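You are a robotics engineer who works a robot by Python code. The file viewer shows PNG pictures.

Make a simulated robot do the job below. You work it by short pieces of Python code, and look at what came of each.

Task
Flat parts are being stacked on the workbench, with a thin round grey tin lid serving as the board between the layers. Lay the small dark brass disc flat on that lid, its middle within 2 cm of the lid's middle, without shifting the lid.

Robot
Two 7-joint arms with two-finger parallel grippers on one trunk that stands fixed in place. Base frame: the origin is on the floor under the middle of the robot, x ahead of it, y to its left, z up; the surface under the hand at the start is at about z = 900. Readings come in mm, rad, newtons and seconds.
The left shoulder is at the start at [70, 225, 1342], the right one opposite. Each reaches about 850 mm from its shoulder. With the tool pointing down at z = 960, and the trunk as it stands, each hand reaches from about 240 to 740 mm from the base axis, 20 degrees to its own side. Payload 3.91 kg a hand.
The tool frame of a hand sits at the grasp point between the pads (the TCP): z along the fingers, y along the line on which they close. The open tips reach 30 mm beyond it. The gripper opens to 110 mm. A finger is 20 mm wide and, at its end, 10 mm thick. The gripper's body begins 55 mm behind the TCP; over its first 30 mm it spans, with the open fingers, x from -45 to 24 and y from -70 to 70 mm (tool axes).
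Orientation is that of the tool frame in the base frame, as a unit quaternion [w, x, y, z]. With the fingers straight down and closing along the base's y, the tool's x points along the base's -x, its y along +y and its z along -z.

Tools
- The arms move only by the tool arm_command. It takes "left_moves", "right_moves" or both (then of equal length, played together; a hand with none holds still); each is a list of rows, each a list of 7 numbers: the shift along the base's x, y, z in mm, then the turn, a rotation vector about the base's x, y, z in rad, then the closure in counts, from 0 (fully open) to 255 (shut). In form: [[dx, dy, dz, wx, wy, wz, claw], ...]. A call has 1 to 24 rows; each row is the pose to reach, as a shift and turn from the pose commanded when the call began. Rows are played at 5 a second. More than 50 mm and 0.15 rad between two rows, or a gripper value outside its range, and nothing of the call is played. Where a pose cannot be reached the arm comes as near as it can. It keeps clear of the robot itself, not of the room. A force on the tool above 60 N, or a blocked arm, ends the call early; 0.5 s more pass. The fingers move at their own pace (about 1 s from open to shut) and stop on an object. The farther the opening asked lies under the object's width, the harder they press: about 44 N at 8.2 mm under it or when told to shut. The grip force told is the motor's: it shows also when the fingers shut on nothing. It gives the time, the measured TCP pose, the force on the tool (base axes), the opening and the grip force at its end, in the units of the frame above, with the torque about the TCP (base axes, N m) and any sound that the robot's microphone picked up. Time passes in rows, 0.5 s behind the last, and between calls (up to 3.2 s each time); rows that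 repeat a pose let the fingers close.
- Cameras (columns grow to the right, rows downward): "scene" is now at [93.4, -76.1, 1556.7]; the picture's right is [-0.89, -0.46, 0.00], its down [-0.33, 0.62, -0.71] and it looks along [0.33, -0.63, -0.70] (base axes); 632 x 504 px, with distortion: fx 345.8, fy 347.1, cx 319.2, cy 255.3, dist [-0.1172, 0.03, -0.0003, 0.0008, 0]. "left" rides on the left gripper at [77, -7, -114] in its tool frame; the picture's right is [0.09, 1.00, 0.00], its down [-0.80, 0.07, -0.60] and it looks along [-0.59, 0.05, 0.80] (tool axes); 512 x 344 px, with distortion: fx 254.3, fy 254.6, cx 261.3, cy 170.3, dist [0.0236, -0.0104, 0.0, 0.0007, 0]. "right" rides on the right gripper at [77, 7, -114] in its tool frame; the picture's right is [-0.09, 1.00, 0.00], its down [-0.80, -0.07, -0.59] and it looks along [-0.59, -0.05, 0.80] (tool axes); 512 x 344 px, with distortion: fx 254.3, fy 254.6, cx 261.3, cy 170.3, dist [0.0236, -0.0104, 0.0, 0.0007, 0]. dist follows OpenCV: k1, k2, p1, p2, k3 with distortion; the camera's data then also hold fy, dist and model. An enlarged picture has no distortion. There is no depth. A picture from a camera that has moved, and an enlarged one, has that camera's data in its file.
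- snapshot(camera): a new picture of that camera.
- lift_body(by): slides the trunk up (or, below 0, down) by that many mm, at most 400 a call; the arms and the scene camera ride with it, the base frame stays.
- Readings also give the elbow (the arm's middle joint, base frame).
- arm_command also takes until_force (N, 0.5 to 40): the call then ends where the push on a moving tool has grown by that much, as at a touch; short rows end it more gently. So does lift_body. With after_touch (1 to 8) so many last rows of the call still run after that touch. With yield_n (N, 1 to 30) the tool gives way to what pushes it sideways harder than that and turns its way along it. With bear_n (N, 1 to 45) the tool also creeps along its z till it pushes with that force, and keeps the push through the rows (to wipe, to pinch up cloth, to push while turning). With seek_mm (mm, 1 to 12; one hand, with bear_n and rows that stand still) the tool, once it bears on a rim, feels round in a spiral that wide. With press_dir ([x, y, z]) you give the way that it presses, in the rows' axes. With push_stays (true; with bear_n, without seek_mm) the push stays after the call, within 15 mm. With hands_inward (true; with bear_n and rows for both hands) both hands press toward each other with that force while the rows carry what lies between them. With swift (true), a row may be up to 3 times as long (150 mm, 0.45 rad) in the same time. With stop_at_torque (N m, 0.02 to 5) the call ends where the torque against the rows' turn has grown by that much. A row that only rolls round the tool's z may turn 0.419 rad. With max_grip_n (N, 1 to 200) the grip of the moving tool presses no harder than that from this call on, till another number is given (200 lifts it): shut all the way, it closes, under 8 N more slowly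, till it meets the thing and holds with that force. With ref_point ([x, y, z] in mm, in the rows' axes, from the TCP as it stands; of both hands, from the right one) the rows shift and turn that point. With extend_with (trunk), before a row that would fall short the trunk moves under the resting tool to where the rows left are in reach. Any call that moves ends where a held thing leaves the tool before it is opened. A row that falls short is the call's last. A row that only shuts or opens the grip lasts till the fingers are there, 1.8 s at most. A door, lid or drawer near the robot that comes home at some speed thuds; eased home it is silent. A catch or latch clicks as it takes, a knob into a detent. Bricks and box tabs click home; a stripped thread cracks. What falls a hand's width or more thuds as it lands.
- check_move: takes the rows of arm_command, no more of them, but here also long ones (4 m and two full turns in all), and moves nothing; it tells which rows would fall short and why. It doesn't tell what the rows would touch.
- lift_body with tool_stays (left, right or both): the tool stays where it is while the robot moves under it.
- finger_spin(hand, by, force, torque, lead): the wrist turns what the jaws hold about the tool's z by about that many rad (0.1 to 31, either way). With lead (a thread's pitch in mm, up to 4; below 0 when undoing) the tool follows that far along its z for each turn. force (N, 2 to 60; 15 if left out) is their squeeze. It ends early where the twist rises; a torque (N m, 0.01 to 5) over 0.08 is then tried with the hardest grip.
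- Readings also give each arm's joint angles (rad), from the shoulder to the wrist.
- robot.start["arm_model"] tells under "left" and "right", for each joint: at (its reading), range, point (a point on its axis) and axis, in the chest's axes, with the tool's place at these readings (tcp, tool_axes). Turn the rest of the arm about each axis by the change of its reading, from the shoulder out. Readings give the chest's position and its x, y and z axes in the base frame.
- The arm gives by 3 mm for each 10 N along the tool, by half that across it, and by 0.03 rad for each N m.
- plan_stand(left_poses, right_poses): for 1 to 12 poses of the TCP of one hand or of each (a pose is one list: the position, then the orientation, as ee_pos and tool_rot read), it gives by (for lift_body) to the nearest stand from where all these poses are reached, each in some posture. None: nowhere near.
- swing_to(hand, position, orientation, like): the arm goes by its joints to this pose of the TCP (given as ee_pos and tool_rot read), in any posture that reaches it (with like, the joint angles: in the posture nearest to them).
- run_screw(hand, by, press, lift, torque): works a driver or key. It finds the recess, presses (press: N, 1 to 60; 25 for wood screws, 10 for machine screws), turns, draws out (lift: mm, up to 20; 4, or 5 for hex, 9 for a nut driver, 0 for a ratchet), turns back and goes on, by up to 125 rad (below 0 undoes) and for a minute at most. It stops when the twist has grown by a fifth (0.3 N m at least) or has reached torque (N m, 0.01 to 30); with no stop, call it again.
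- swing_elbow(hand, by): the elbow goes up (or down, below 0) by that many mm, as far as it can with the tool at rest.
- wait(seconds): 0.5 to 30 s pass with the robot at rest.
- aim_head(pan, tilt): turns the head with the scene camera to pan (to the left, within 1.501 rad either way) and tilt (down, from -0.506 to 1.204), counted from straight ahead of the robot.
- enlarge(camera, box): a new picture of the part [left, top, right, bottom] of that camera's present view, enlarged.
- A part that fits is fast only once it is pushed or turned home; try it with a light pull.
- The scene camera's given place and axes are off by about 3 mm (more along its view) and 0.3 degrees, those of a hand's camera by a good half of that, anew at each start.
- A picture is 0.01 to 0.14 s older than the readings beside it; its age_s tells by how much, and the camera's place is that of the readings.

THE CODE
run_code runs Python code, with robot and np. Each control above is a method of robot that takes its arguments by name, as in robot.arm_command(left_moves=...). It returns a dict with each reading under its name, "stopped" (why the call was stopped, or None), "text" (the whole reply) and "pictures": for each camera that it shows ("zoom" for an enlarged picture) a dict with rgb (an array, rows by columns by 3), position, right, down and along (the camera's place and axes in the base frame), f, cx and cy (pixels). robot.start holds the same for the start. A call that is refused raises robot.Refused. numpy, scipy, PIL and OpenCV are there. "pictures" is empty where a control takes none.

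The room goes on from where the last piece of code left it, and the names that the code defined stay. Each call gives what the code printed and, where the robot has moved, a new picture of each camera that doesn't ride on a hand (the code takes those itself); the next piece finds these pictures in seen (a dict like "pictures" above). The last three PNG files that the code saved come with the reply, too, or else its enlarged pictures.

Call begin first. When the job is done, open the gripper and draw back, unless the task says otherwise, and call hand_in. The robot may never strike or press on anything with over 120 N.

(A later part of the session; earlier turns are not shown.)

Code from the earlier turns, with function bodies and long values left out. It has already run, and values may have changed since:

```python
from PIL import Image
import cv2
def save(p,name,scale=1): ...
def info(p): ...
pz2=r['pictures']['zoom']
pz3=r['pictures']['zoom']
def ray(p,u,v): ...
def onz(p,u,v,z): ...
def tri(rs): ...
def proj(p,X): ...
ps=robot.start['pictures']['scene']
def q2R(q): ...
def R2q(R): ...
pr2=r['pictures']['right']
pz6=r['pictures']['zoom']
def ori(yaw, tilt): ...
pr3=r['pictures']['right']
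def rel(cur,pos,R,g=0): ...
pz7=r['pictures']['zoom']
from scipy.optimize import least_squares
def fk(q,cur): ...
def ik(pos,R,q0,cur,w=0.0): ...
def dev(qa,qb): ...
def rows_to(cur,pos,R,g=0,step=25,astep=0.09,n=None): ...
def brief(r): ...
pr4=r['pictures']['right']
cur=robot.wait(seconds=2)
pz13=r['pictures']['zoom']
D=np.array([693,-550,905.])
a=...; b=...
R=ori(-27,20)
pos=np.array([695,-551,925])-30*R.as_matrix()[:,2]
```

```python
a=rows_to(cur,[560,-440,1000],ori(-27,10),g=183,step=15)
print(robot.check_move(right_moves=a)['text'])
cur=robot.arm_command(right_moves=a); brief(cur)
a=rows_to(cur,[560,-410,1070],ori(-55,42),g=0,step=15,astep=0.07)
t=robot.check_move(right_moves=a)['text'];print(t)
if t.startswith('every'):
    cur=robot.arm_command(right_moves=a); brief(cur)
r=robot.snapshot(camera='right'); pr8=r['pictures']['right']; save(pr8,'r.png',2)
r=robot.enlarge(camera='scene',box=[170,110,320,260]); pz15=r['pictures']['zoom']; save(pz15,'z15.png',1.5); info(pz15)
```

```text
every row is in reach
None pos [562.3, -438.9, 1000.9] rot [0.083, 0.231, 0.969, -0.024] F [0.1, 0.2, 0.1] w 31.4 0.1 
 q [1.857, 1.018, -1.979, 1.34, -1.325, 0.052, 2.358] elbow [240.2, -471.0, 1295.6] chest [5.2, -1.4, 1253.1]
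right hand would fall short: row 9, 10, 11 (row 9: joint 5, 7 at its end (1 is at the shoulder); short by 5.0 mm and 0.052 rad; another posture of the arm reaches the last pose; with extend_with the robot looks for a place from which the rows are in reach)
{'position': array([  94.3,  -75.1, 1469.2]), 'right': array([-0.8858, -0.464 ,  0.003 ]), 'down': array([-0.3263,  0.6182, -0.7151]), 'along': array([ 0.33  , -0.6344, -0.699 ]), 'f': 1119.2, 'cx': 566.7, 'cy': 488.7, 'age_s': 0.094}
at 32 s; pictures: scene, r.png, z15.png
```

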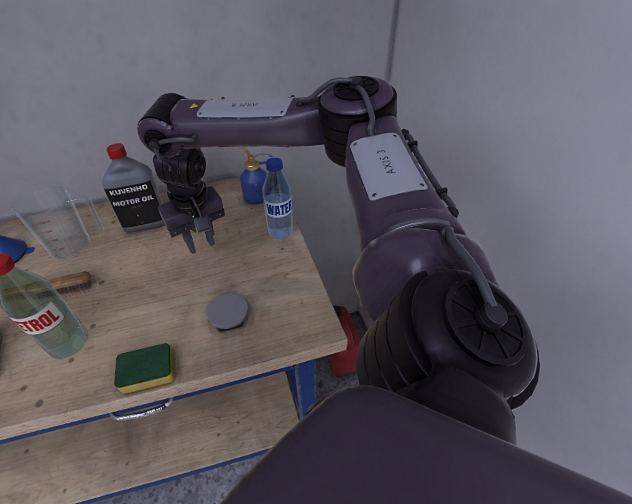

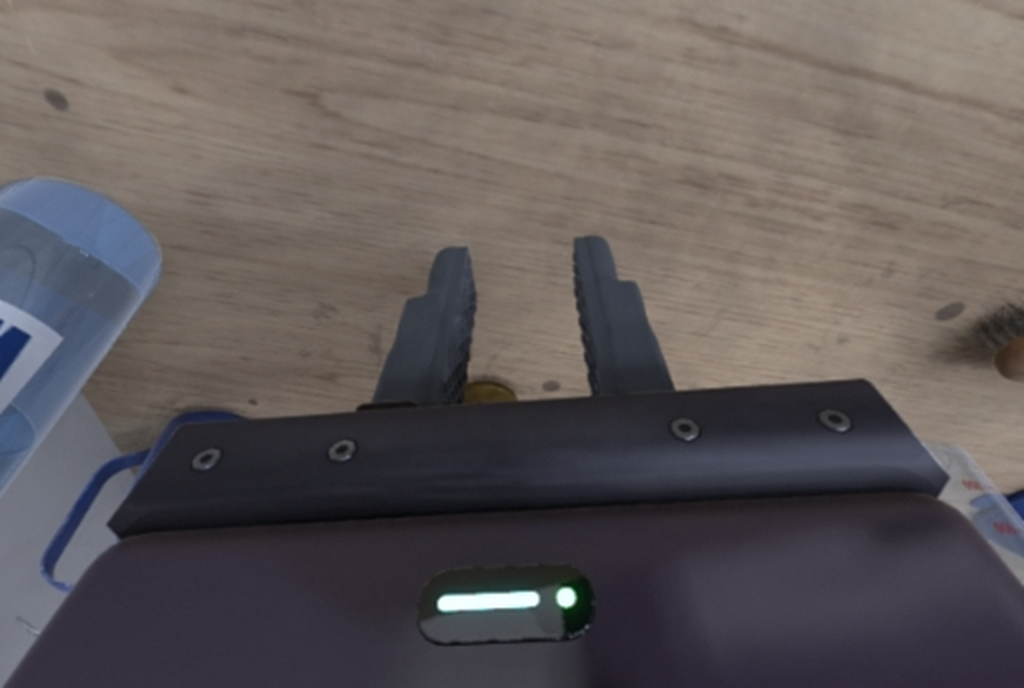

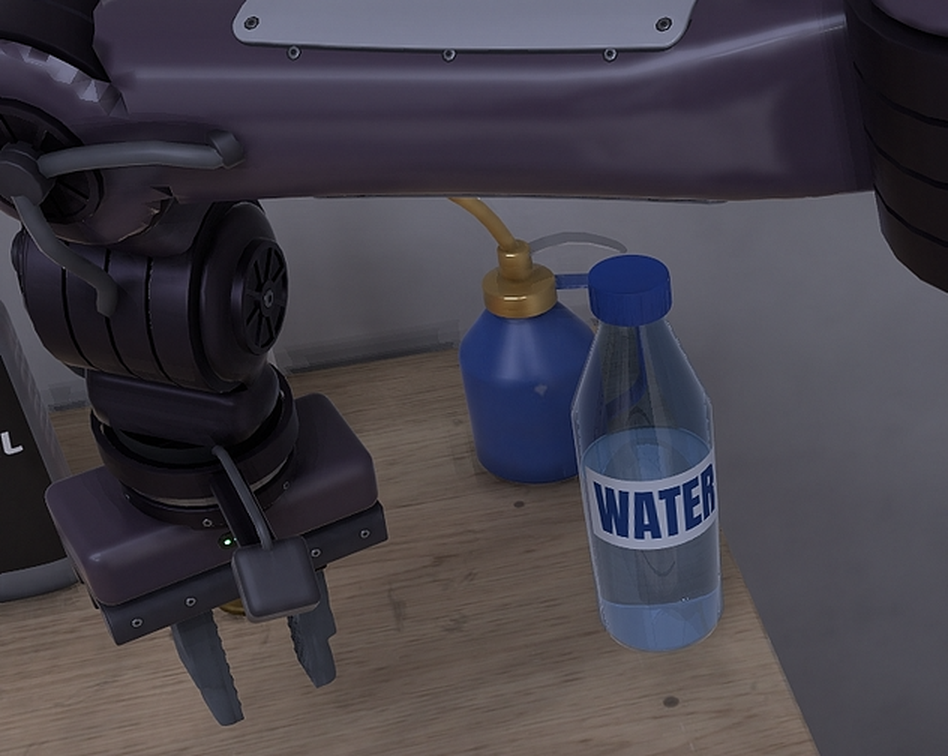

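```python
for pos,yaw,tilt in (([560,-410,1070],-27,42),([590,-420,1080],-27,45),([600,-420,1100],-30,45),([600,-400,1100],-35,50),([610,-420,1130],-35,45)):
    a=rows_to(cur,pos,ori(yaw,tilt),g=0,step=15,astep=0.07)
    print(pos,yaw,tilt,robot.check_move(right_moves=a)['text'])
```

```text
[560, -410, 1070] -27 42 every row is in reach
[590, -420, 1080] -27 45 every row is in reach
[600, -420, 1100] -30 45 every row is in reach
[600, -400, 1100] -35 50 every row is in reach
[610, -420, 1130] -35 45 every row is in reach
at 32 s; pictures: scene
```

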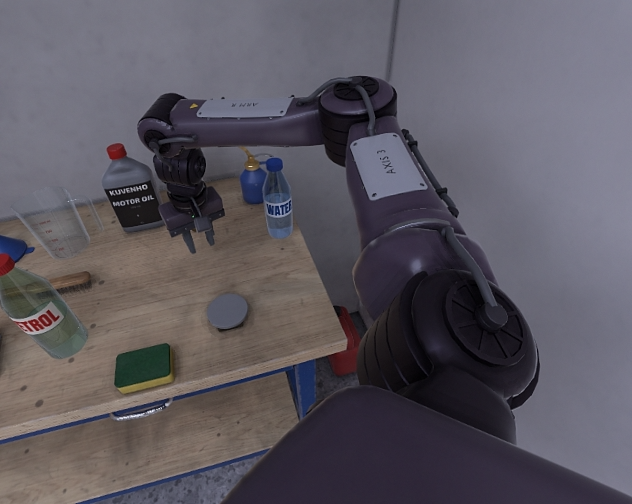

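```python
a=rows_to(cur,[600,-390,1150],ori(-35,50),g=0,step=15,astep=0.07)
t=robot.check_move(right_moves=a)['text'];print(t)
if t.startswith('every'):
    cur=robot.arm_command(right_moves=a); brief(cur)
r=robot.snapshot(camera='right'); pr8=r['pictures']['right']; save(pr8,'r.png',2)
r=robot.enlarge(camera='scene',box=[170,110,320,260]); pz15=r['pictures']['zoom']; save(pz15,'z15.png',1.5); info(pz15)
```

```text
every row is in reach
None pos [600.4, -389.3, 1150.1] rot [0.402, 0.272, 0.865, -0.124] F [-0.2, 0.3, -0.1] w 109.8 0.1 
 q [2.107, 1.026, -1.951, 1.784, -1.361, -0.562, 2.847] elbow [221.8, -472.4, 1329.4] chest [4.9, -1.8, 1250.7]
{'position': array([  93.9,  -74.5, 1465.3]), 'right': array([-0.8858, -0.4641,  0.0029]), 'down': array([-0.3261,  0.6179, -0.7155]), 'along': array([ 0.3302, -0.6347, -0.6987]), 'f': 1119.2, 'cx': 566.7, 'cy': 488.7, 'age_s': 0.08}
at 34 s; pictures: scene, r.png, z15.png
```

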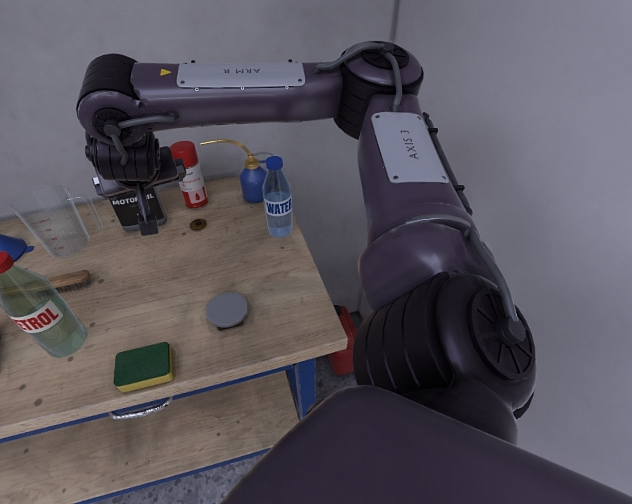

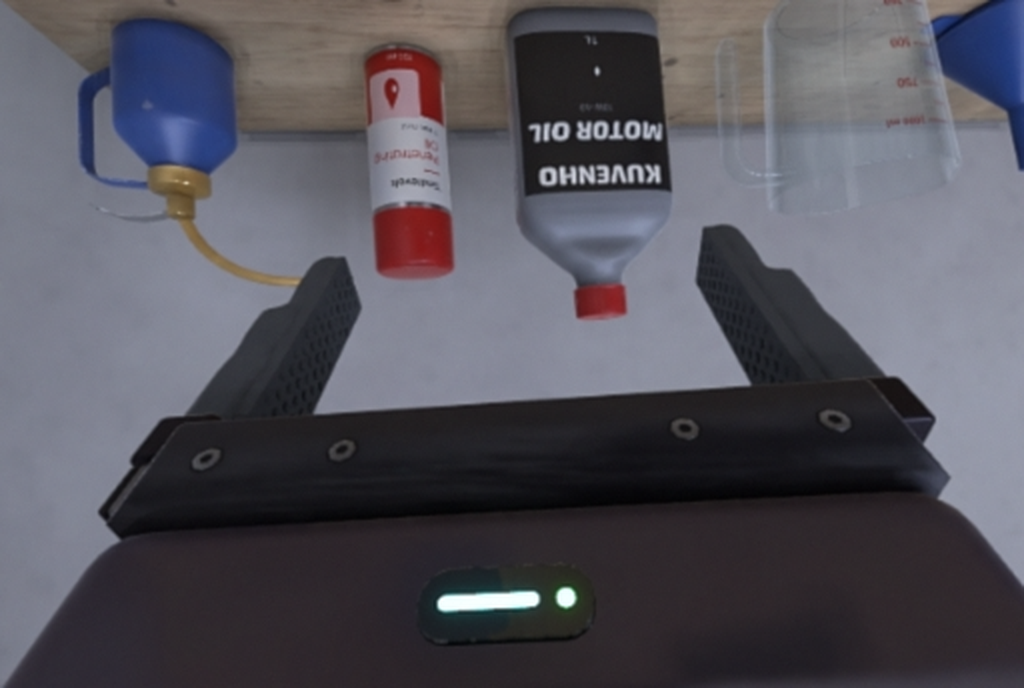

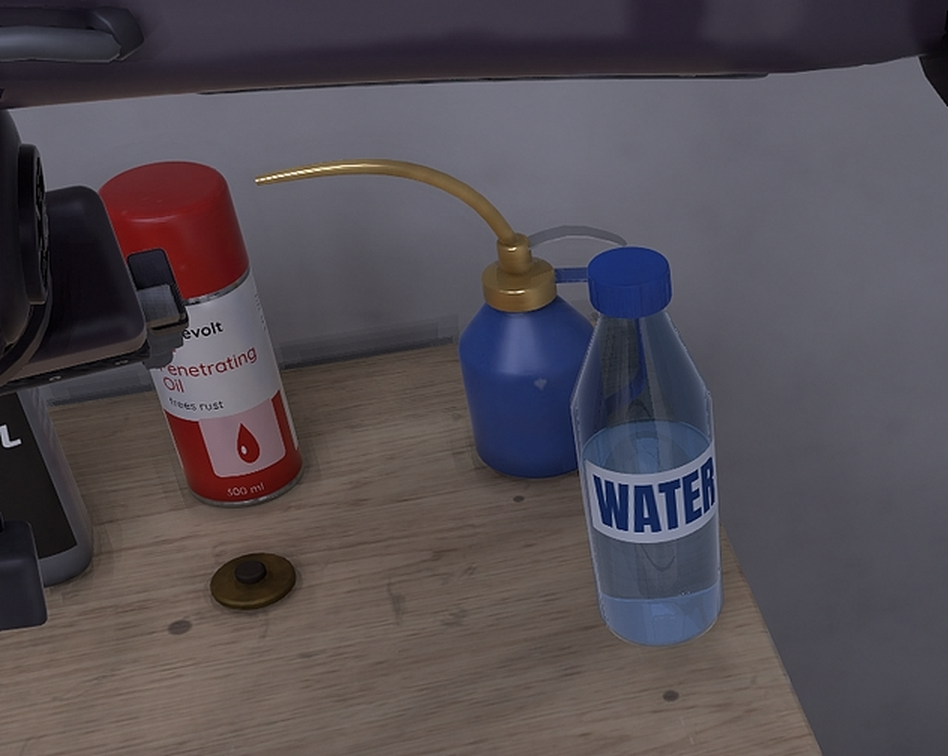

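```python
cur=robot.arm_command(right_moves=[[0,0,0,0,0,0,183]]*3)
r=robot.enlarge(camera='right',box=[70,80,250,200]); pz16=r['pictures']['zoom']; save(pz16,'z16.png',2); info(pz16)
```

```text
{'position': array([ 492.5, -305.5, 1163.6]), 'right': array([0.617 , 0.7834, 0.0741]), 'down': array([ 0.0026, -0.0963,  0.9954]), 'along': array([ 0.7869, -0.6139, -0.0615]), 'f': 730.2, 'cx': 544.5, 'cy': 259.3, 'age_s': 0.083}
at 36 s; pictures: scene, z16.png
```

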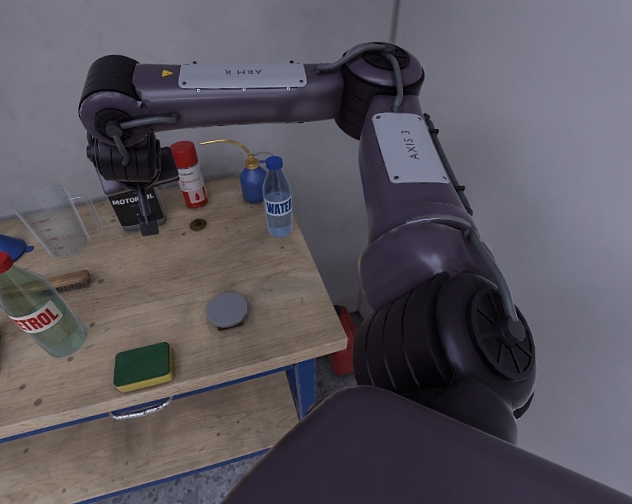

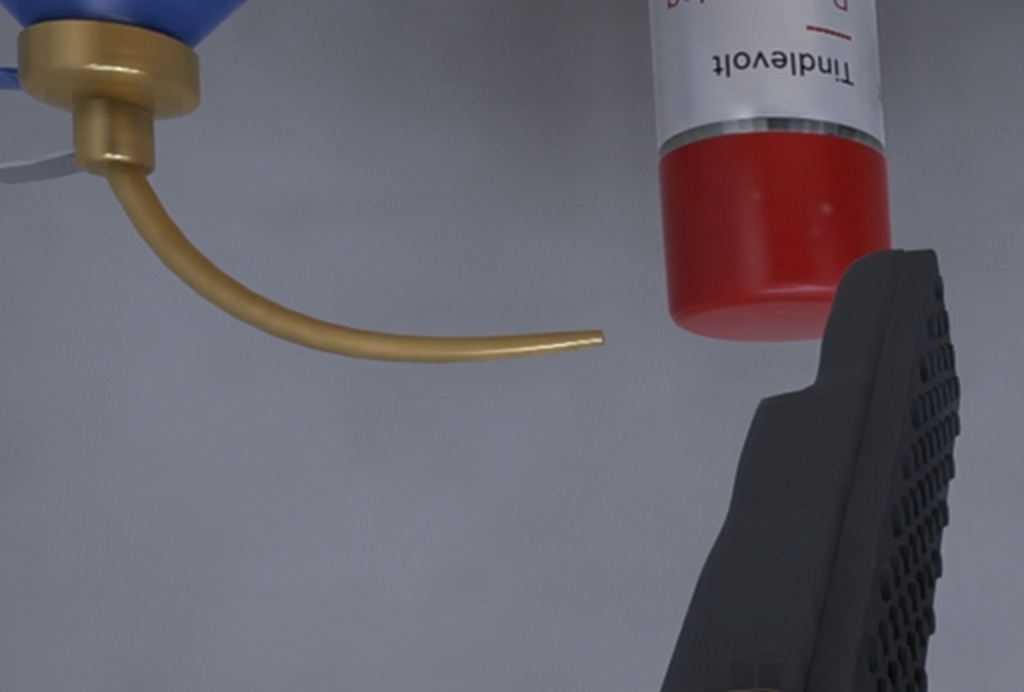

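```python
tipS=tri([ray(pz16,603/2,338/2),ray(pz15,257/1.5,181/1.5)]);print('spout tip',tipS)
base=tri([ray(pz16,125/2,172/2),ray(pz15,512/1.5,240/1.5)]);print('spout base',base)
print('spray top',tri([ray(pz16,778/2,315/2),ray(pz15,163/1.5,190/1.5)]))
print('oil cap',tri([ray(pr8,601/2,316/2),ray(seen['scene'],116,148)]))
for tilt in (18,20,24,28):
    R=ori(-27,tilt).as_matrix(); pos=np.array([695,-551,905])-30*R[:,2]
    print(tilt,'spout tip in tool frame',(R.T@(tipS[0]-pos)).round(0), 'at hover',(R.T@(tipS[0]-pos-[0,0,20])).round(0),'spray',(R.T@(np.array([762,-622,1080])-pos)).round(0))
```

```text
spout tip (array([ 707.77894429, -625.51919977, 1085.74692549]), [np.float64(0.3831878744110497), np.float64(0.3831878744112116)])
spout base (array([ 631.4276808 , -715.73838695, 1033.30633239]), [np.float64(2.395968725658822), np.float64(2.3959687256589977)])
spray top (array([ 748.81217058, -604.4272904 , 1079.9209948 ]), [np.float64(1.033447430490885), np.float64(1.0334474304909527)])
oil cap (array([ 799.80241172, -471.00271483, 1129.58672522]), [np.float64(2.9349401345325483), np.float64(2.9349401345325172)])
18 spout tip in tool frame [ -99.  -61. -128.] at hover [ -93.  -61. -109.] spray [-142.  -33. -108.]
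20 spout tip in tool frame [-104.  -61. -124.] at hover [ -97.  -61. -106.] spray [-146.  -33. -103.]
24 spout tip in tool frame [-115.  -61. -117.] at hover [-107.  -61.  -98.] spray [-155.  -33.  -92.]
28 spout tip in tool frame [-125.  -61. -108.] at hover [-115.  -61.  -91.] spray [-163.  -33.  -81.]
at 36 s; pictures: none, as the robot has not moved
```

```python
RG=ori(-27,20); zt=RG.as_matrix()[:,2]
a=rows_to(cur,[600,-460,1000],RG,g=183,step=15,astep=0.07)
t=robot.check_move(right_moves=a)['text'];print(t)
assert t.startswith('every')
cur=robot.arm_command(right_moves=a+[a[-1]]); brief(cur)
r=robot.snapshot(camera='right'); pr9=r['pictures']['right']; save(pr9,'r0.png',2)
tip=np.array([695,-551,938]); pos=tip-30*zt
a=rows_to(cur,pos,RG,g=183,step=7)
t=robot.check_move(right_moves=a)['text'];print(t,len(a))
assert t.startswith('every')
cur=robot.arm_command(right_moves=a+[a[-1]]*2); brief(cur); print(pos)
r=robot.snapshot(camera='right'); pr10=r['pictures']['right']; save(pr10,'r.png',2)
r=robot.enlarge(camera='right',box=[205,80,325,160]); pz17=r['pictures']['zoom']; save(pz17,'z17.png',1.5); info(pz17)
```

```text
every row is in reach
None pos [597.8, -459.5, 998.8] rot [0.167, 0.229, 0.958, -0.042] F [0.1, 0.3, -0.6] w 30.5 0.0 
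 q [1.868, 1.026, -2.026, 1.333, -1.161, -0.051, 2.344] elbow [235.8, -470.1, 1292.0] chest [5.1, -2.1, 1251.1]
every row is in reach 19
None pos [688.8, -547.8, 966.3] rot [0.169, 0.23, 0.958, -0.039] F [-0.3, 0.5, -0.3] w 30.5 0.0 
 q [1.52, 0.464, -2.44, 0.157, -0.862, 0.703, 2.199] elbow [343.9, -346.4, 1223.7] chest [5.9, -2.4, 1254.2]
[ 685.85773463 -546.34178313  966.19077862]
{'position': array([ 594.6, -491.9, 1047.6]), 'right': array([0.5281, 0.8485, 0.0332]), 'down': array([ 0.456 , -0.3164,  0.8318]), 'along': array([ 0.7164, -0.4242, -0.554 ]), 'f': 1086.6, 'cx': 240.1, 'cy': 386.9, 'age_s': 0.098}
at 44 s; pictures: scene, r0.png, r.png, z17.png
```

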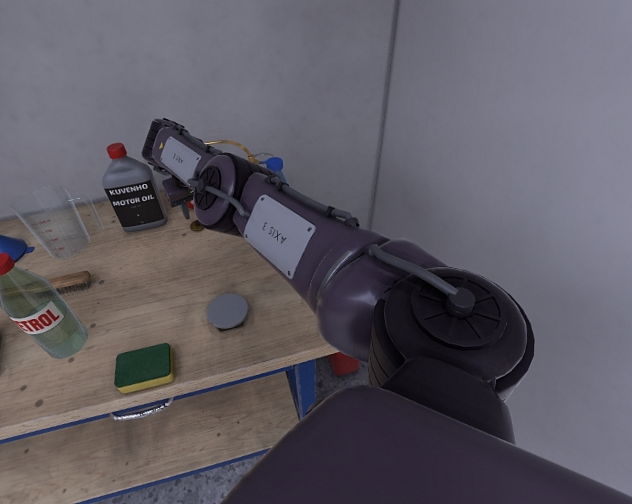

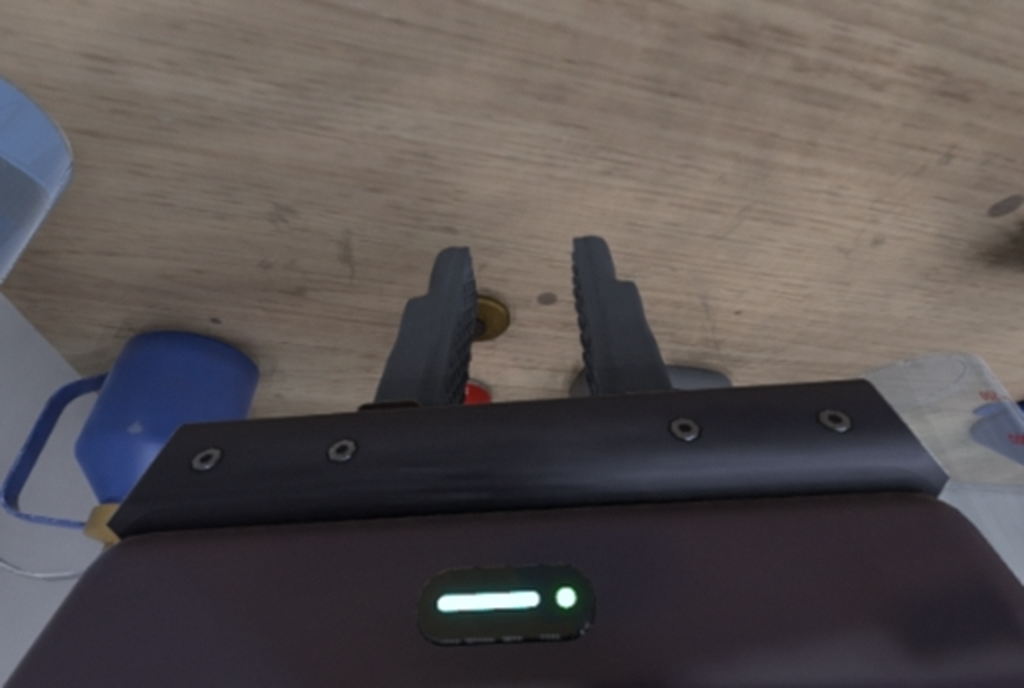

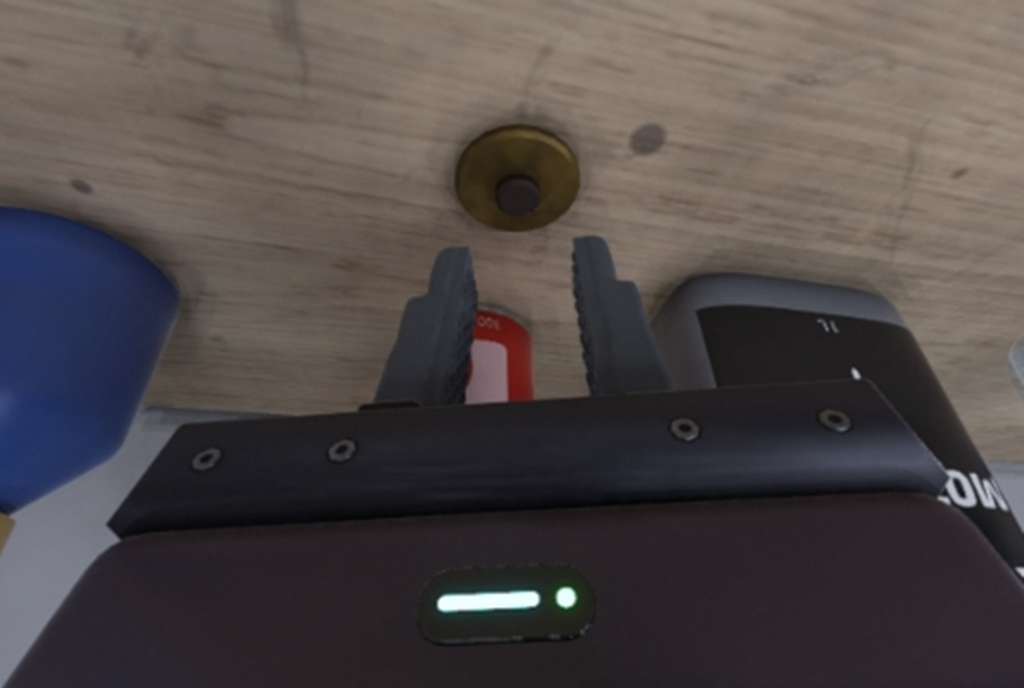

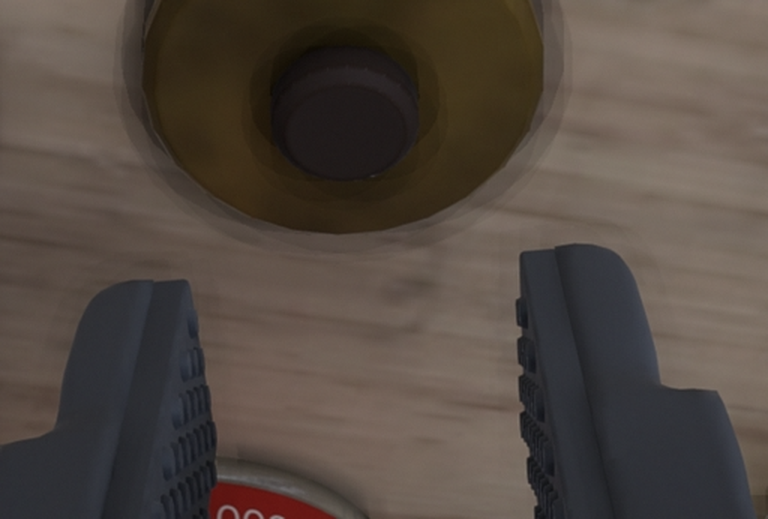

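```python
Rc=q2R(cur['right_tool_rot']).as_matrix(); pc=np.array(cur['right_ee_pos'])
def on_tool_z(p,u,v,z):
    o,d=ray(p,u,v); o=Rc.T@(o-pc); d=Rc.T@d; return o+d*(z-o[2])/d[2]
print('cam in tool',Rc.T@(pz17['position']-pc))
for z in (28,30):
    print(z,on_tool_z(pz17,189/1.5,279/1.5,z),on_tool_z(pz17,520/1.5,251/1.5,z))
print('knob',tri([ray(pz17,345/1.5,131/1.5),ray(pz13,387/1.5,372/1.5)]))
for z in (909,911,913): print(onz(pz17,345/1.5,131/1.5,z))
for z in (900,902,904):
    a=onz(pz17,143/1.5,72/1.5,z);b=onz(pz17,543/1.5,55/1.5,z);print(z,(a+b)/2,np.linalg.norm(a-b))
print('spot',tri([ray(pr2,456/2,354/2),ray(pr4,557/2,283/2),ray(pr9,547/2,298/2),ray(pr10,647/2,139/2)]))
print('corner',pc+Rc@[8,0,30],pc+Rc@[0,0,30],pc+Rc@[-8,0,30])
```

```text
cam in tool [  74.98043639    7.34335586 -113.71960817]
28 [  7.66731476 -15.28724833  28.        ] [ 7.7007382  16.16133525 28.        ]
30 [  6.71736686 -15.60661987  30.        ] [ 6.75126199 16.28577787 30.        ]
knob (array([ 701.03302329, -554.69175537,  905.11231088]), [np.float64(0.11565650126509917), np.float64(0.11565650126511305)])
[ 698.20582818 -552.89482709  909.        ]
[ 696.71079458 -552.01467086  911.        ]
[ 695.21576098 -551.13451462  913.        ]
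900 [ 696.75467895 -551.94725732  900.        ] 44.31475759793433
902 [ 695.37046921 -551.13360885  902.        ] 43.71428662777264
904 [ 693.98625947 -550.31996038  904.        ] 43.11381565761088
spot (array([ 708.90313691, -507.40571075,  895.91917601]), [np.float64(0.07208198246789109), np.float64(0.911676791450491), np.float64(0.47439556185589454), np.float64(1.1232078063081652)])
corner [ 691.27148427 -548.95307581  935.37166054] [ 697.96907987 -552.3705104   938.10357453] [ 704.66667546 -555.78794499  940.83548853]
at 44 s; pictures: none, as the robot has not moved
```

```python
print(robot.check_move(right_moves=[[1,-0.6,-18,0,0,0,183],[1,-0.6,-36,0,0,0,183]])['text'])
a=[[1*i/6,-0.6*i/6,-18*i/6,0,0,0,183] for i in range(1,7)]
cur=robot.arm_command(right_moves=a+[a[-1]]*2,until_force=4); brief(cur)
r=robot.enlarge(camera='right',box=[205,80,325,160]); pz18=r['pictures']['zoom']; save(pz18,'z18.png',1.5); info(pz18)
```

```text
every row is in reach
None pos [687.4, -547.4, 949.3] rot [0.17, 0.231, 0.957, -0.04] F [-0.1, -1.5, 0.3] w 30.5 0.1 
 q [1.58, 0.541, -2.443, 0.354, -0.799, 0.607, 2.274] elbow [334.2, -366.9, 1239.0] chest [6.5, -3.1, 1251.7]
{'position': array([ 591.2, -491.2, 1029.7]), 'right': array([0.5287, 0.8482, 0.0328]), 'down': array([ 0.4544, -0.3155,  0.833 ]), 'along': array([ 0.7169, -0.4256, -0.5522]), 'f': 1086.6, 'cx': 240.1, 'cy': 386.9, 'age_s': 0.103}
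at 46 s; pictures: scene, z18.png
```

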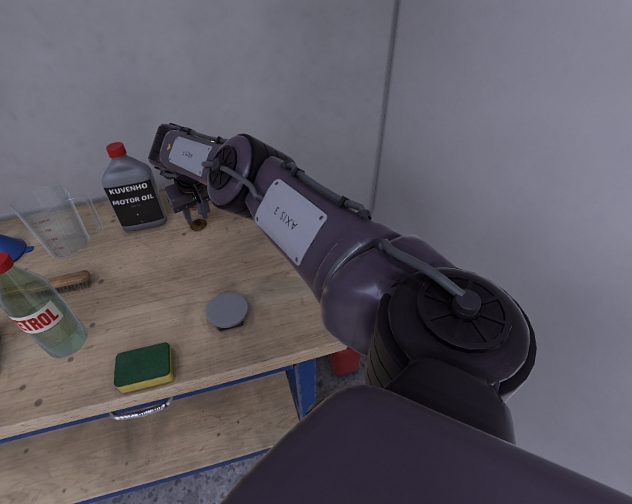

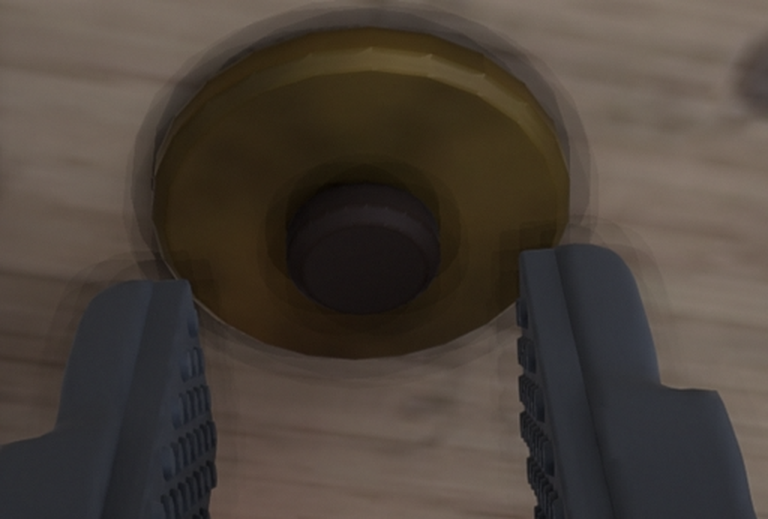

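```python
Rc=q2R(cur['right_tool_rot']).as_matrix(); pc=np.array(cur['right_ee_pos'])
print(onz(pz18,363/1.5,263/1.5,911)); 
a=onz(pz18,153/1.5,195/1.5,902);b=onz(pz18,570/1.5,185/1.5,902);print((a+b)/2,np.linalg.norm(a-b))
print('corner',pc+Rc@[8,0,30])
cur=robot.arm_command(right_moves=[[0,0,0,0,0,0,197]]*2); brief(cur)
a=[[0,0,-1.0*i,0,0,0,197] for i in (3,6,8,10,11,12,13,14,15,16,17,18,19,20)]
cur=robot.arm_command(right_moves=a,until_force=3); brief(cur)
r=robot.enlarge(camera='right',box=[205,95,325,175]); pz19=r['pictures']['zoom']; save(pz19,'z19.png',1.5); info(pz19)
r=robot.enlarge(camera='scene',box=[175,200,225,240]); pz20=r['pictures']['zoom']; save(pz20,'z20.png',1)
```

```text
[ 695.77866661 -551.4674755   911.        ]
[ 694.60410836 -550.50799674  902.        ] 43.490048411347274
corner [ 689.92622861 -548.62508327  918.37885287]
None pos [687.9, -547.9, 948.9] rot [0.167, 0.231, 0.958, -0.04] F [1.0, -0.4, -0.1] w 24.8 0.0 
 q [1.571, 0.529, -2.461, 0.328, -0.792, 0.635, 2.281] elbow [334.4, -364.4, 1236.3] chest [6.9, -2.9, 1251.7]
stopped in row 7 (right hand): the force on the tool changed by as much as was asked; the commanded pose now lies on the row's line, as far along as the tool got pos [688.7, -546.7, 938.3] rot [0.167, 0.231, 0.958, -0.04] F [0.2, -0.1, -0.5] w 24.8 0.1 
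 q [1.527, 0.506, -2.478, 0.281, -0.759, 0.661, 2.307] elbow [336.8, -359.5, 1223.0] chest [6.9, -2.8, 1251.7]
  ! stopped in row 7 (right hand): the force on the tool changed by as much as was asked; the commanded pose now lies on the row's line, as far along as the tool got
{'position': array([ 593.6, -489.7, 1018.6]), 'right': array([0.5271, 0.8492, 0.0317]), 'down': array([ 0.4584, -0.3156,  0.8308]), 'along': array([ 0.7156, -0.4234, -0.5556]), 'f': 1086.6, 'cx': 240.1, 'cy': 323.1, 'age_s': 0.103}
at 49 s; pictures: scene, z19.png, z20.png
```

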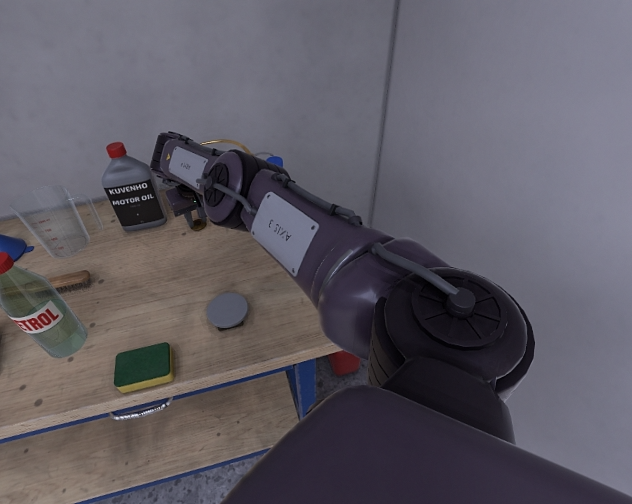

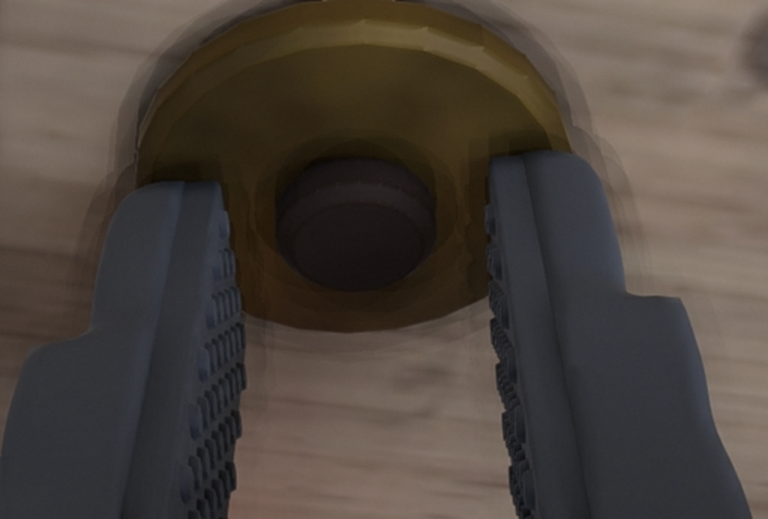

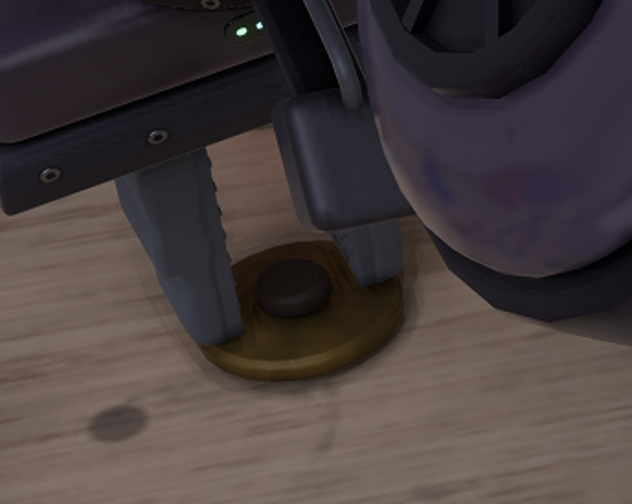

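```python
for k in range(6):
    cur=robot.arm_command(right_moves=[[0,0,-0.8,0,0,0,197]]*5)
    print(k,cur['right_ee_pos'],cur['right_mean force'],cur['right_torque'])
    if cur['right_mean force'][2]>1.2: break
r=robot.enlarge(camera='right',box=[205,95,325,175]); pz19=r['pictures']['zoom']; save(pz19,'z19.png',1.5); info(pz19)
r=robot.enlarge(camera='scene',box=[175,200,225,240]); pz20=r['pictures']['zoom']; save(pz20,'z20.png',1)
```

```text
0 [688.4, -546.3, 937.6] [0.28, 0.13, 1.47] [0.02, 0.0, 0.01]
{'position': array([ 592.4, -492. , 1019.3]), 'right': array([0.527 , 0.8492, 0.0325]), 'down': array([ 0.4579, -0.316 ,  0.831 ]), 'along': array([ 0.7159, -0.4231, -0.5553]), 'f': 1086.6, 'cx': 240.1, 'cy': 323.1, 'age_s': 0.086}
at 50 s; pictures: scene, z19.png, z20.png
```

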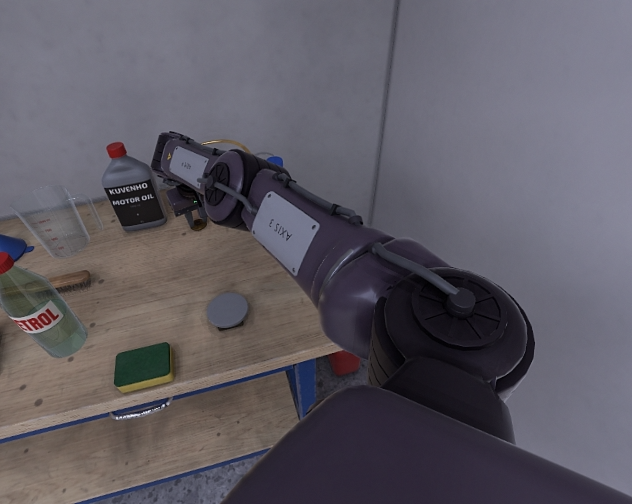

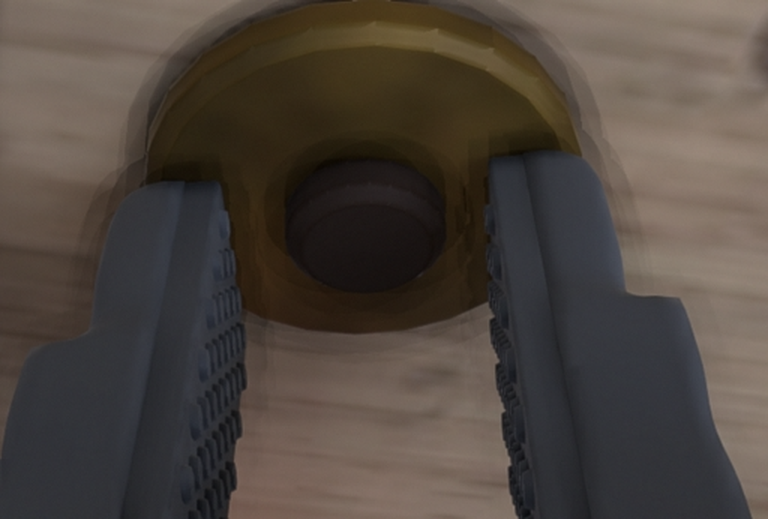

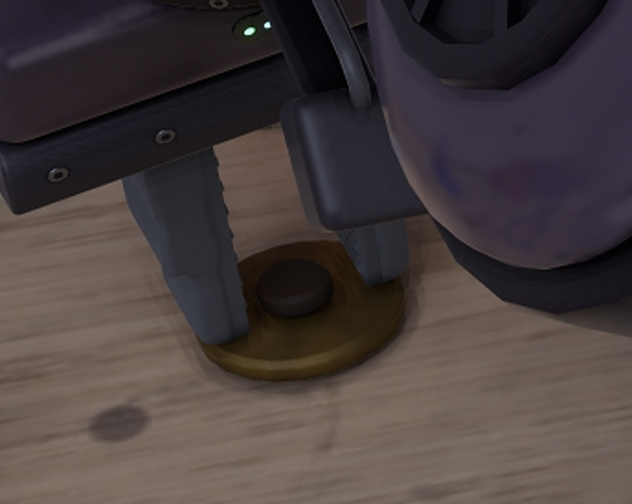

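```python
cur=robot.arm_command(right_moves=[[0,0,0.7,0,0,0,197]]*2)
cur=robot.arm_command(right_moves=[[0,0,0,0,0,0,255]]*7,max_grip_n=20); brief(cur); print(cur['right_mean force'])
zpick=cur['right_ee_pos'][2]; Rpick=q2R(cur['right_tool_rot'])
r=robot.enlarge(camera='right',box=[205,85,325,165]); pz21=r['pictures']['zoom']; save(pz21,'z21.png',1.5); info(pz21)
a=[[-0.5*i,0.25*i,2.5*i,0,0,0,255] for i in range(1,9)]
cur=robot.arm_command(right_moves=a+[a[-1]]*3); brief(cur); print(cur['right_mean force'])
r=robot.enlarge(camera='right',box=[205,85,325,165]); pz22=r['pictures']['zoom']; save(pz22,'z22.png',1.5); info(pz22)
r=robot.enlarge(camera='scene',box=[175,195,225,235]); pz23=r['pictures']['zoom']; save(pz23,'z23.png',1)
```

```text
None pos [689.4, -548.6, 936.7] rot [0.169, 0.23, 0.958, -0.042] F [-0.1, -1.4, 1.8] w 15.0 17.0 
 q [1.518, 0.501, -2.487, 0.267, -0.752, 0.67, 2.316] elbow [338.4, -357.7, 1223.2] chest [5.5, -3.5, 1251.1]
[-0.12, -0.79, 2.03]
{'position': array([ 593.6, -491.1, 1018.8]), 'right': array([0.5272, 0.8492, 0.0289]), 'down': array([ 0.4575, -0.3123,  0.8326]), 'along': array([ 0.7161, -0.4258, -0.5532]), 'f': 1086.6, 'cx': 240.1, 'cy': 365.4, 'age_s': 0.111}
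None pos [684.1, -544.8, 956.8] rot [0.167, 0.231, 0.958, -0.042] F [-0.4, 0.1, -1.3] w 15.0 17.1 
 q [1.613, 0.564, -2.393, 0.398, -0.853, 0.555, 2.227] elbow [333.0, -375.8, 1247.7] chest [6.1, -1.9, 1252.3]
[-0.16, -0.18, -0.91]
{'position': array([ 587.6, -488.7, 1038.7]), 'right': array([0.5282, 0.8487, 0.0292]), 'down': array([ 0.4582, -0.3138,  0.8317]), 'along': array([ 0.7149, -0.4259, -0.5545]), 'f': 1086.6, 'cx': 240.1, 'cy': 365.4, 'age_s': 0.111}
at 55 s; pictures: scene, z21.png, z22.png, z23.png
```

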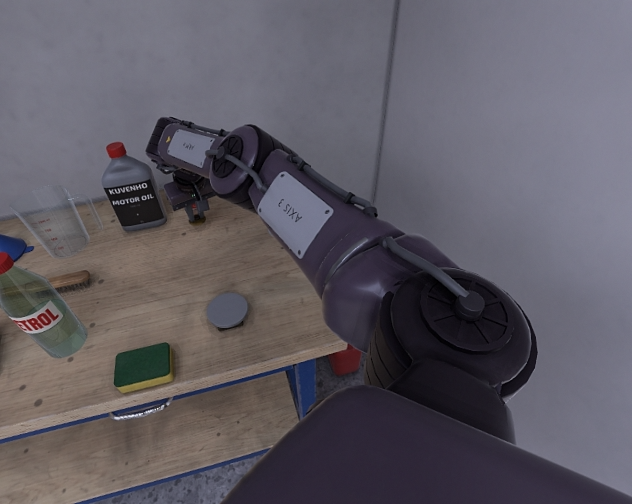

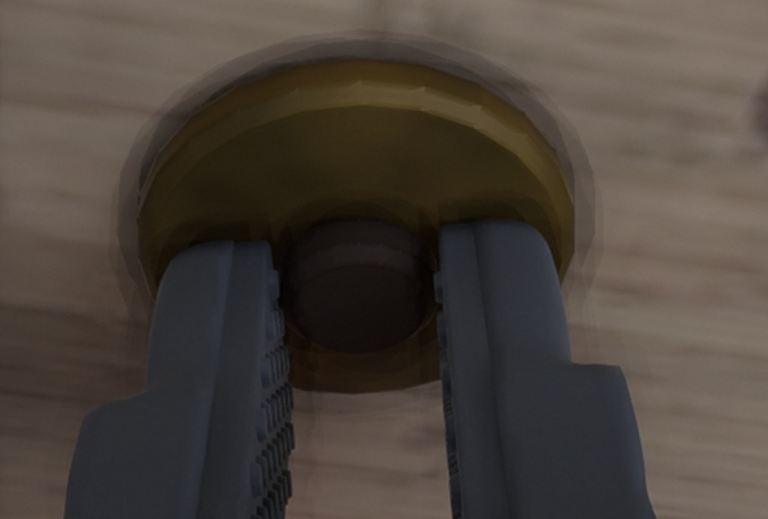

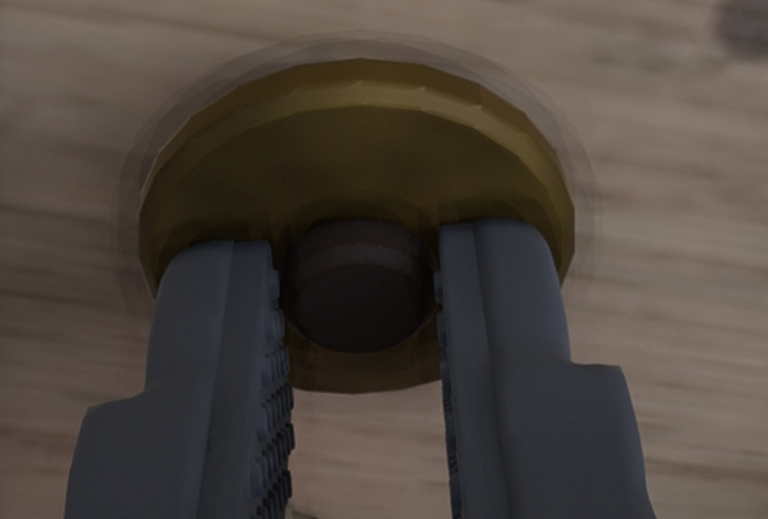

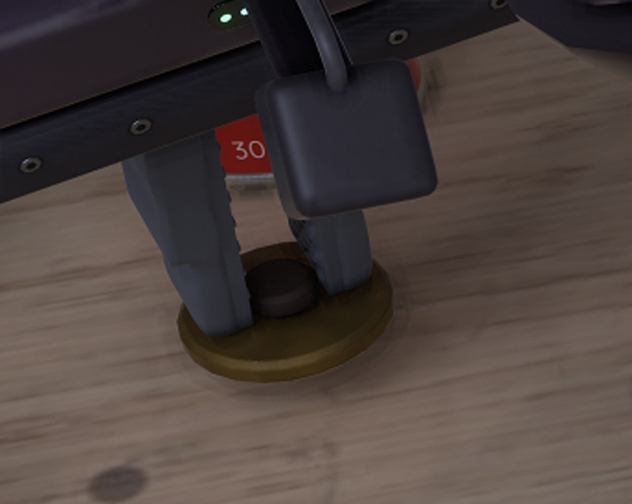

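```python
for yaw in (-27,-10,0,15):
    R=ori(yaw,20)
    a=rows_to(cur,[440,-355,990],R,g=255,step=20); b=rows_to(cur,[440,-355,945],R,g=255)[-1]
    print(yaw,robot.check_move(right_moves=a+[b])['text'])
```

```text
-27 every row is in reach
-10 every row is in reach
0 every row is in reach
15 every row is in reach
at 55 s; pictures: scene
```

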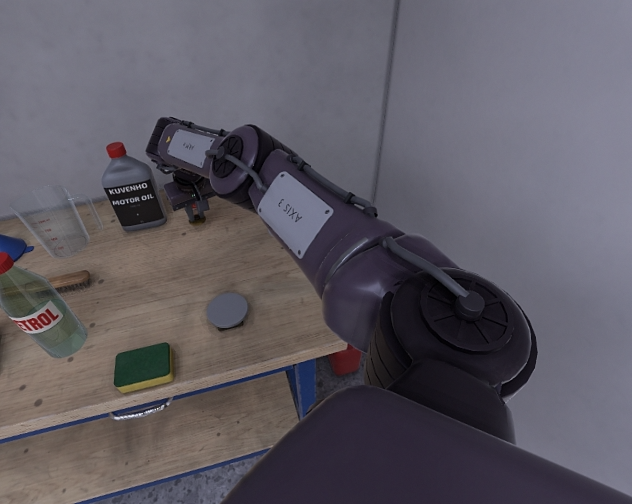

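```python
n=14; a=[[-90*i/n,75*i/n,45*i/n,0,0,0,255] for i in range(1,n+1)]
cur=robot.arm_command(right_moves=a); brief(cur)
assert cur['stopped'] is None and cur['right_width']>13
n=18; d=np.array([455,-362,1010])-np.array(cur['right_ee_pos'])
a=[[d[0]*i/n,d[1]*i/n,d[2]*i/n,0,0,0.2*i/n,255] for i in range(1,n+1)]
t=robot.check_move(right_moves=a)['text'];print(t)
assert t.startswith('every')
cur=robot.arm_command(right_moves=a+[a[-1]]*3); brief(cur); print(cur['right_mean force'])
r=robot.snapshot(camera='right'); pr11=r['pictures']['right']; save(pr11,'r.png',2)
r=robot.enlarge(camera='scene',box=[180,250,270,340]); pz24=r['pictures']['zoom']; save(pz24,'z24.png',1.5)
```

```text
None pos [593.5, -467.7, 1002.6] rot [0.167, 0.231, 0.958, -0.041] F [-0.4, -0.8, -0.5] w 15.0 17.1 
 q [1.869, 1.054, -2.023, 1.34, -1.161, -0.056, 2.328] elbow [228.6, -476.4, 1292.9] chest [5.4, -3.5, 1254.0]
every row is in reach
None pos [454.0, -365.6, 1008.3] rot [0.172, 0.135, 0.975, -0.025] F [-0.3, 0.0, -1.6] w 15.0 16.9 
 q [1.923, 1.389, -1.929, 2.089, -1.328, -0.243, 2.515] elbow [143.6, -515.9, 1274.3] chest [4.1, -2.1, 1253.7]
[-0.33, 0.08, -0.9]
at 64 s; pictures: scene, r.png, z24.png
```

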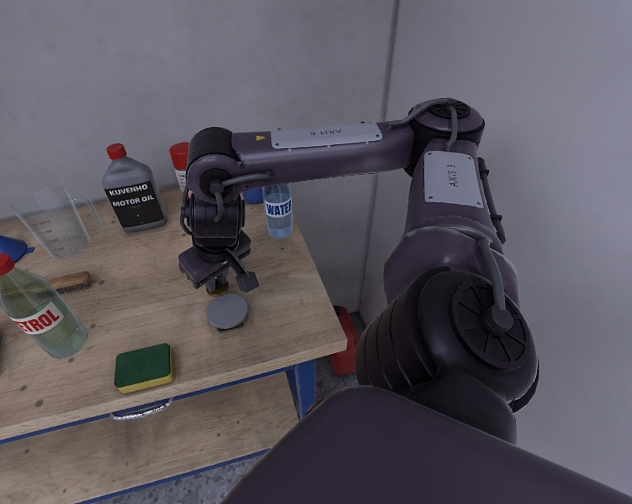

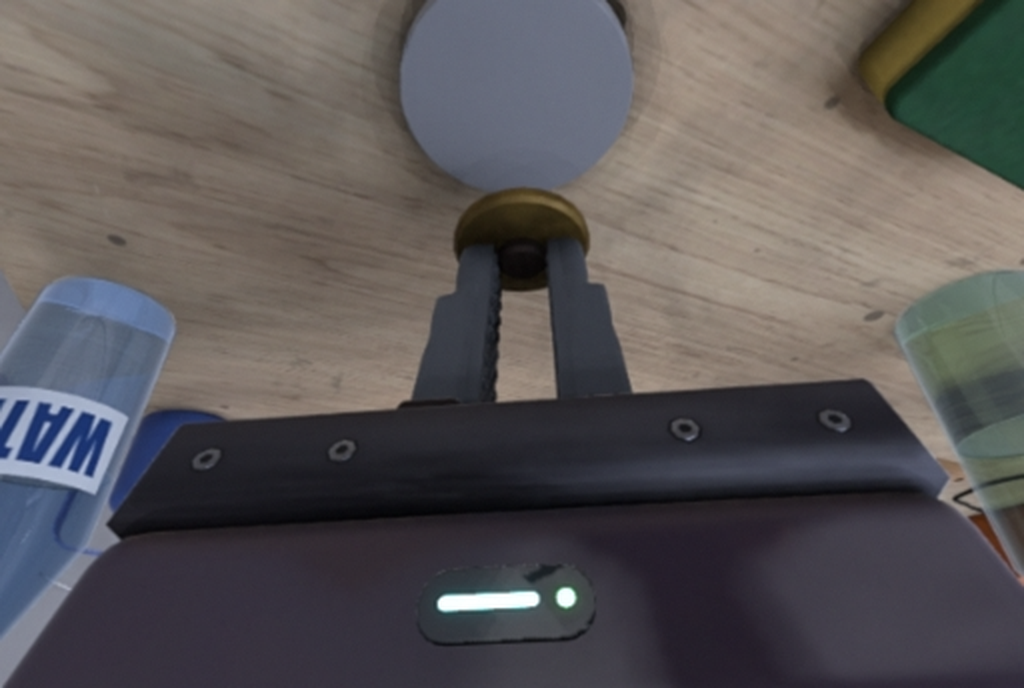

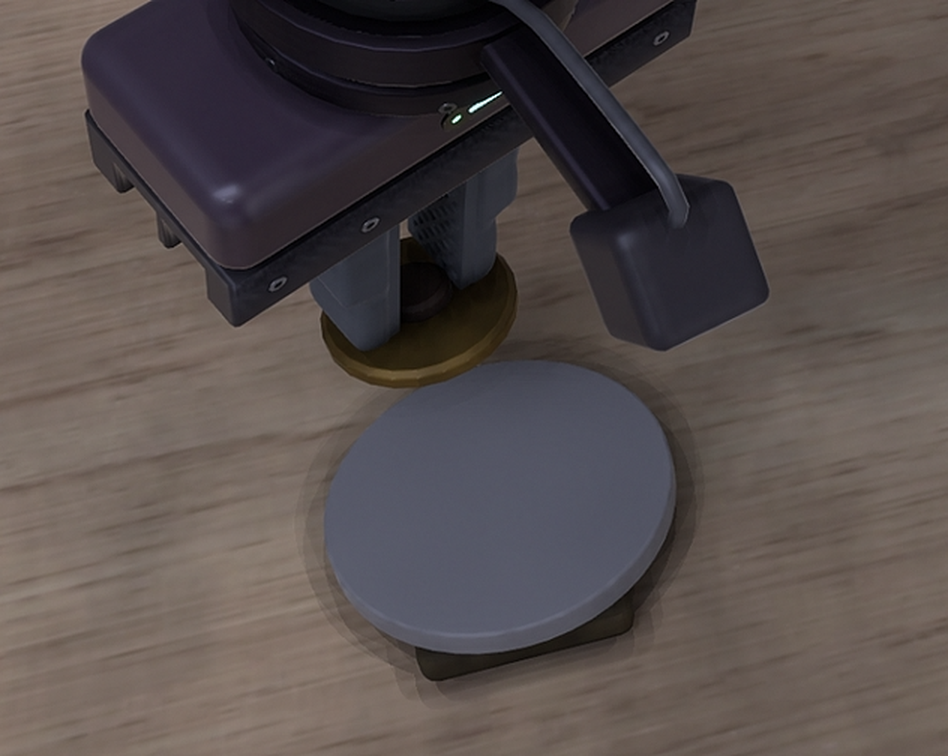

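```python
r=robot.enlarge(camera='right',box=[170,0,350,121]); pz25=r['pictures']['zoom']; save(pz25,'z25.png',2)
def lid_contour(p,seed):
    im=cv2.GaussianBlur(p['rgb'],(3,3),0).astype(int)
    m=((im[...,2]-im[...,0])>2).astype(np.uint8)
    m=cv2.morphologyEx(m,cv2.MORPH_OPEN,np.ones((3,3),np.uint8))
    n,lab=cv2.connectedComponents(m); m=(lab==lab[seed[1],seed[0]]).astype(np.uint8)
    c=max(cv2.findContours(m,cv2.RETR_EXTERNAL,cv2.CHAIN_APPROX_NONE)[0],key=len)[:,0]
    return c[(c[:,1]>1)]
views={'pz3':(pz3,(250,180)),'pr3':(pr3,(355,20)),'pr2':(pr2,(320,8)),'pz25':(pz25,(250,120)),'pz24':(pz24,(333,340)),'pz2':(pz2,(310,230)),'pz7':(pz7,(313,250))}
C={k:lid_contour(*v) for k,v in views.items()}
def resid(x,keys,th=6):
    out=[]
    for k in keys:
        p=views[k][0]; c=C[k][::max(1,len(C[k])//60)]
        for u,v in c:
            o,d=rays[k][(u,v)]
            best=min(np.linalg.norm((o+d*(z-o[2])/d[2])[:2]-x[:2]) for z in np.linspace(x[2]-th,x[2]-0.5,4))
            out.append(best-x[3])
    return np.array(out)
rays={k:{(u,v):ray(views[k][0],u,v) for u,v in C[k][::max(1,len(C[k])//60)]} for k in C}
for keys in (['pz3','pr3','pr2','pz25'],['pz3','pz25'],['pz24','pz2','pz7']):
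    s=least_squares(resid,[450,-360,915,40],args=(keys,),loss='soft_l1',f_scale=0.5); print(keys,s.x.round(1),np.std(s.fun).round(2))
for z in (900,903):
    print(z,'plate corners (scene)',onz(pz7,355/1.5,660/1.5,z).round(1),onz(pz7,686/1.5,582/1.5,z).round(1),'hand',onz(pz3,273,50,z).round(1),onz(pz3,374,140,z).round(1),onz(pz3,127,205,z).round(1))
```

```text
['pz3', 'pr3', 'pr2', 'pz25'] [ 447.5 -362.4  919.1   40.6] 0.66
['pz3', 'pz25'] [ 446.2 -361.9  921.7   40.1] 0.66
['pz24', 'pz2', 'pz7'] [ 445.1 -354.7  917.4   40.7] 0.32
900 plate corners (scene) [ 436.2 -313.5  900. ] [ 402.4 -346.8  900. ] hand [ 406.2 -352.6  900. ] [ 440.9 -317.6  900. ] [ 458.3 -403.2  900. ]
903 plate corners (scene) [ 434.2 -312.1  903. ] [ 400.6 -345.2  903. ] hand [ 405.1 -353.1  903. ] [ 439.4 -318.4  903. ] [ 456.7 -403.2  903. ]
at 64 s; pictures: z25.png
```

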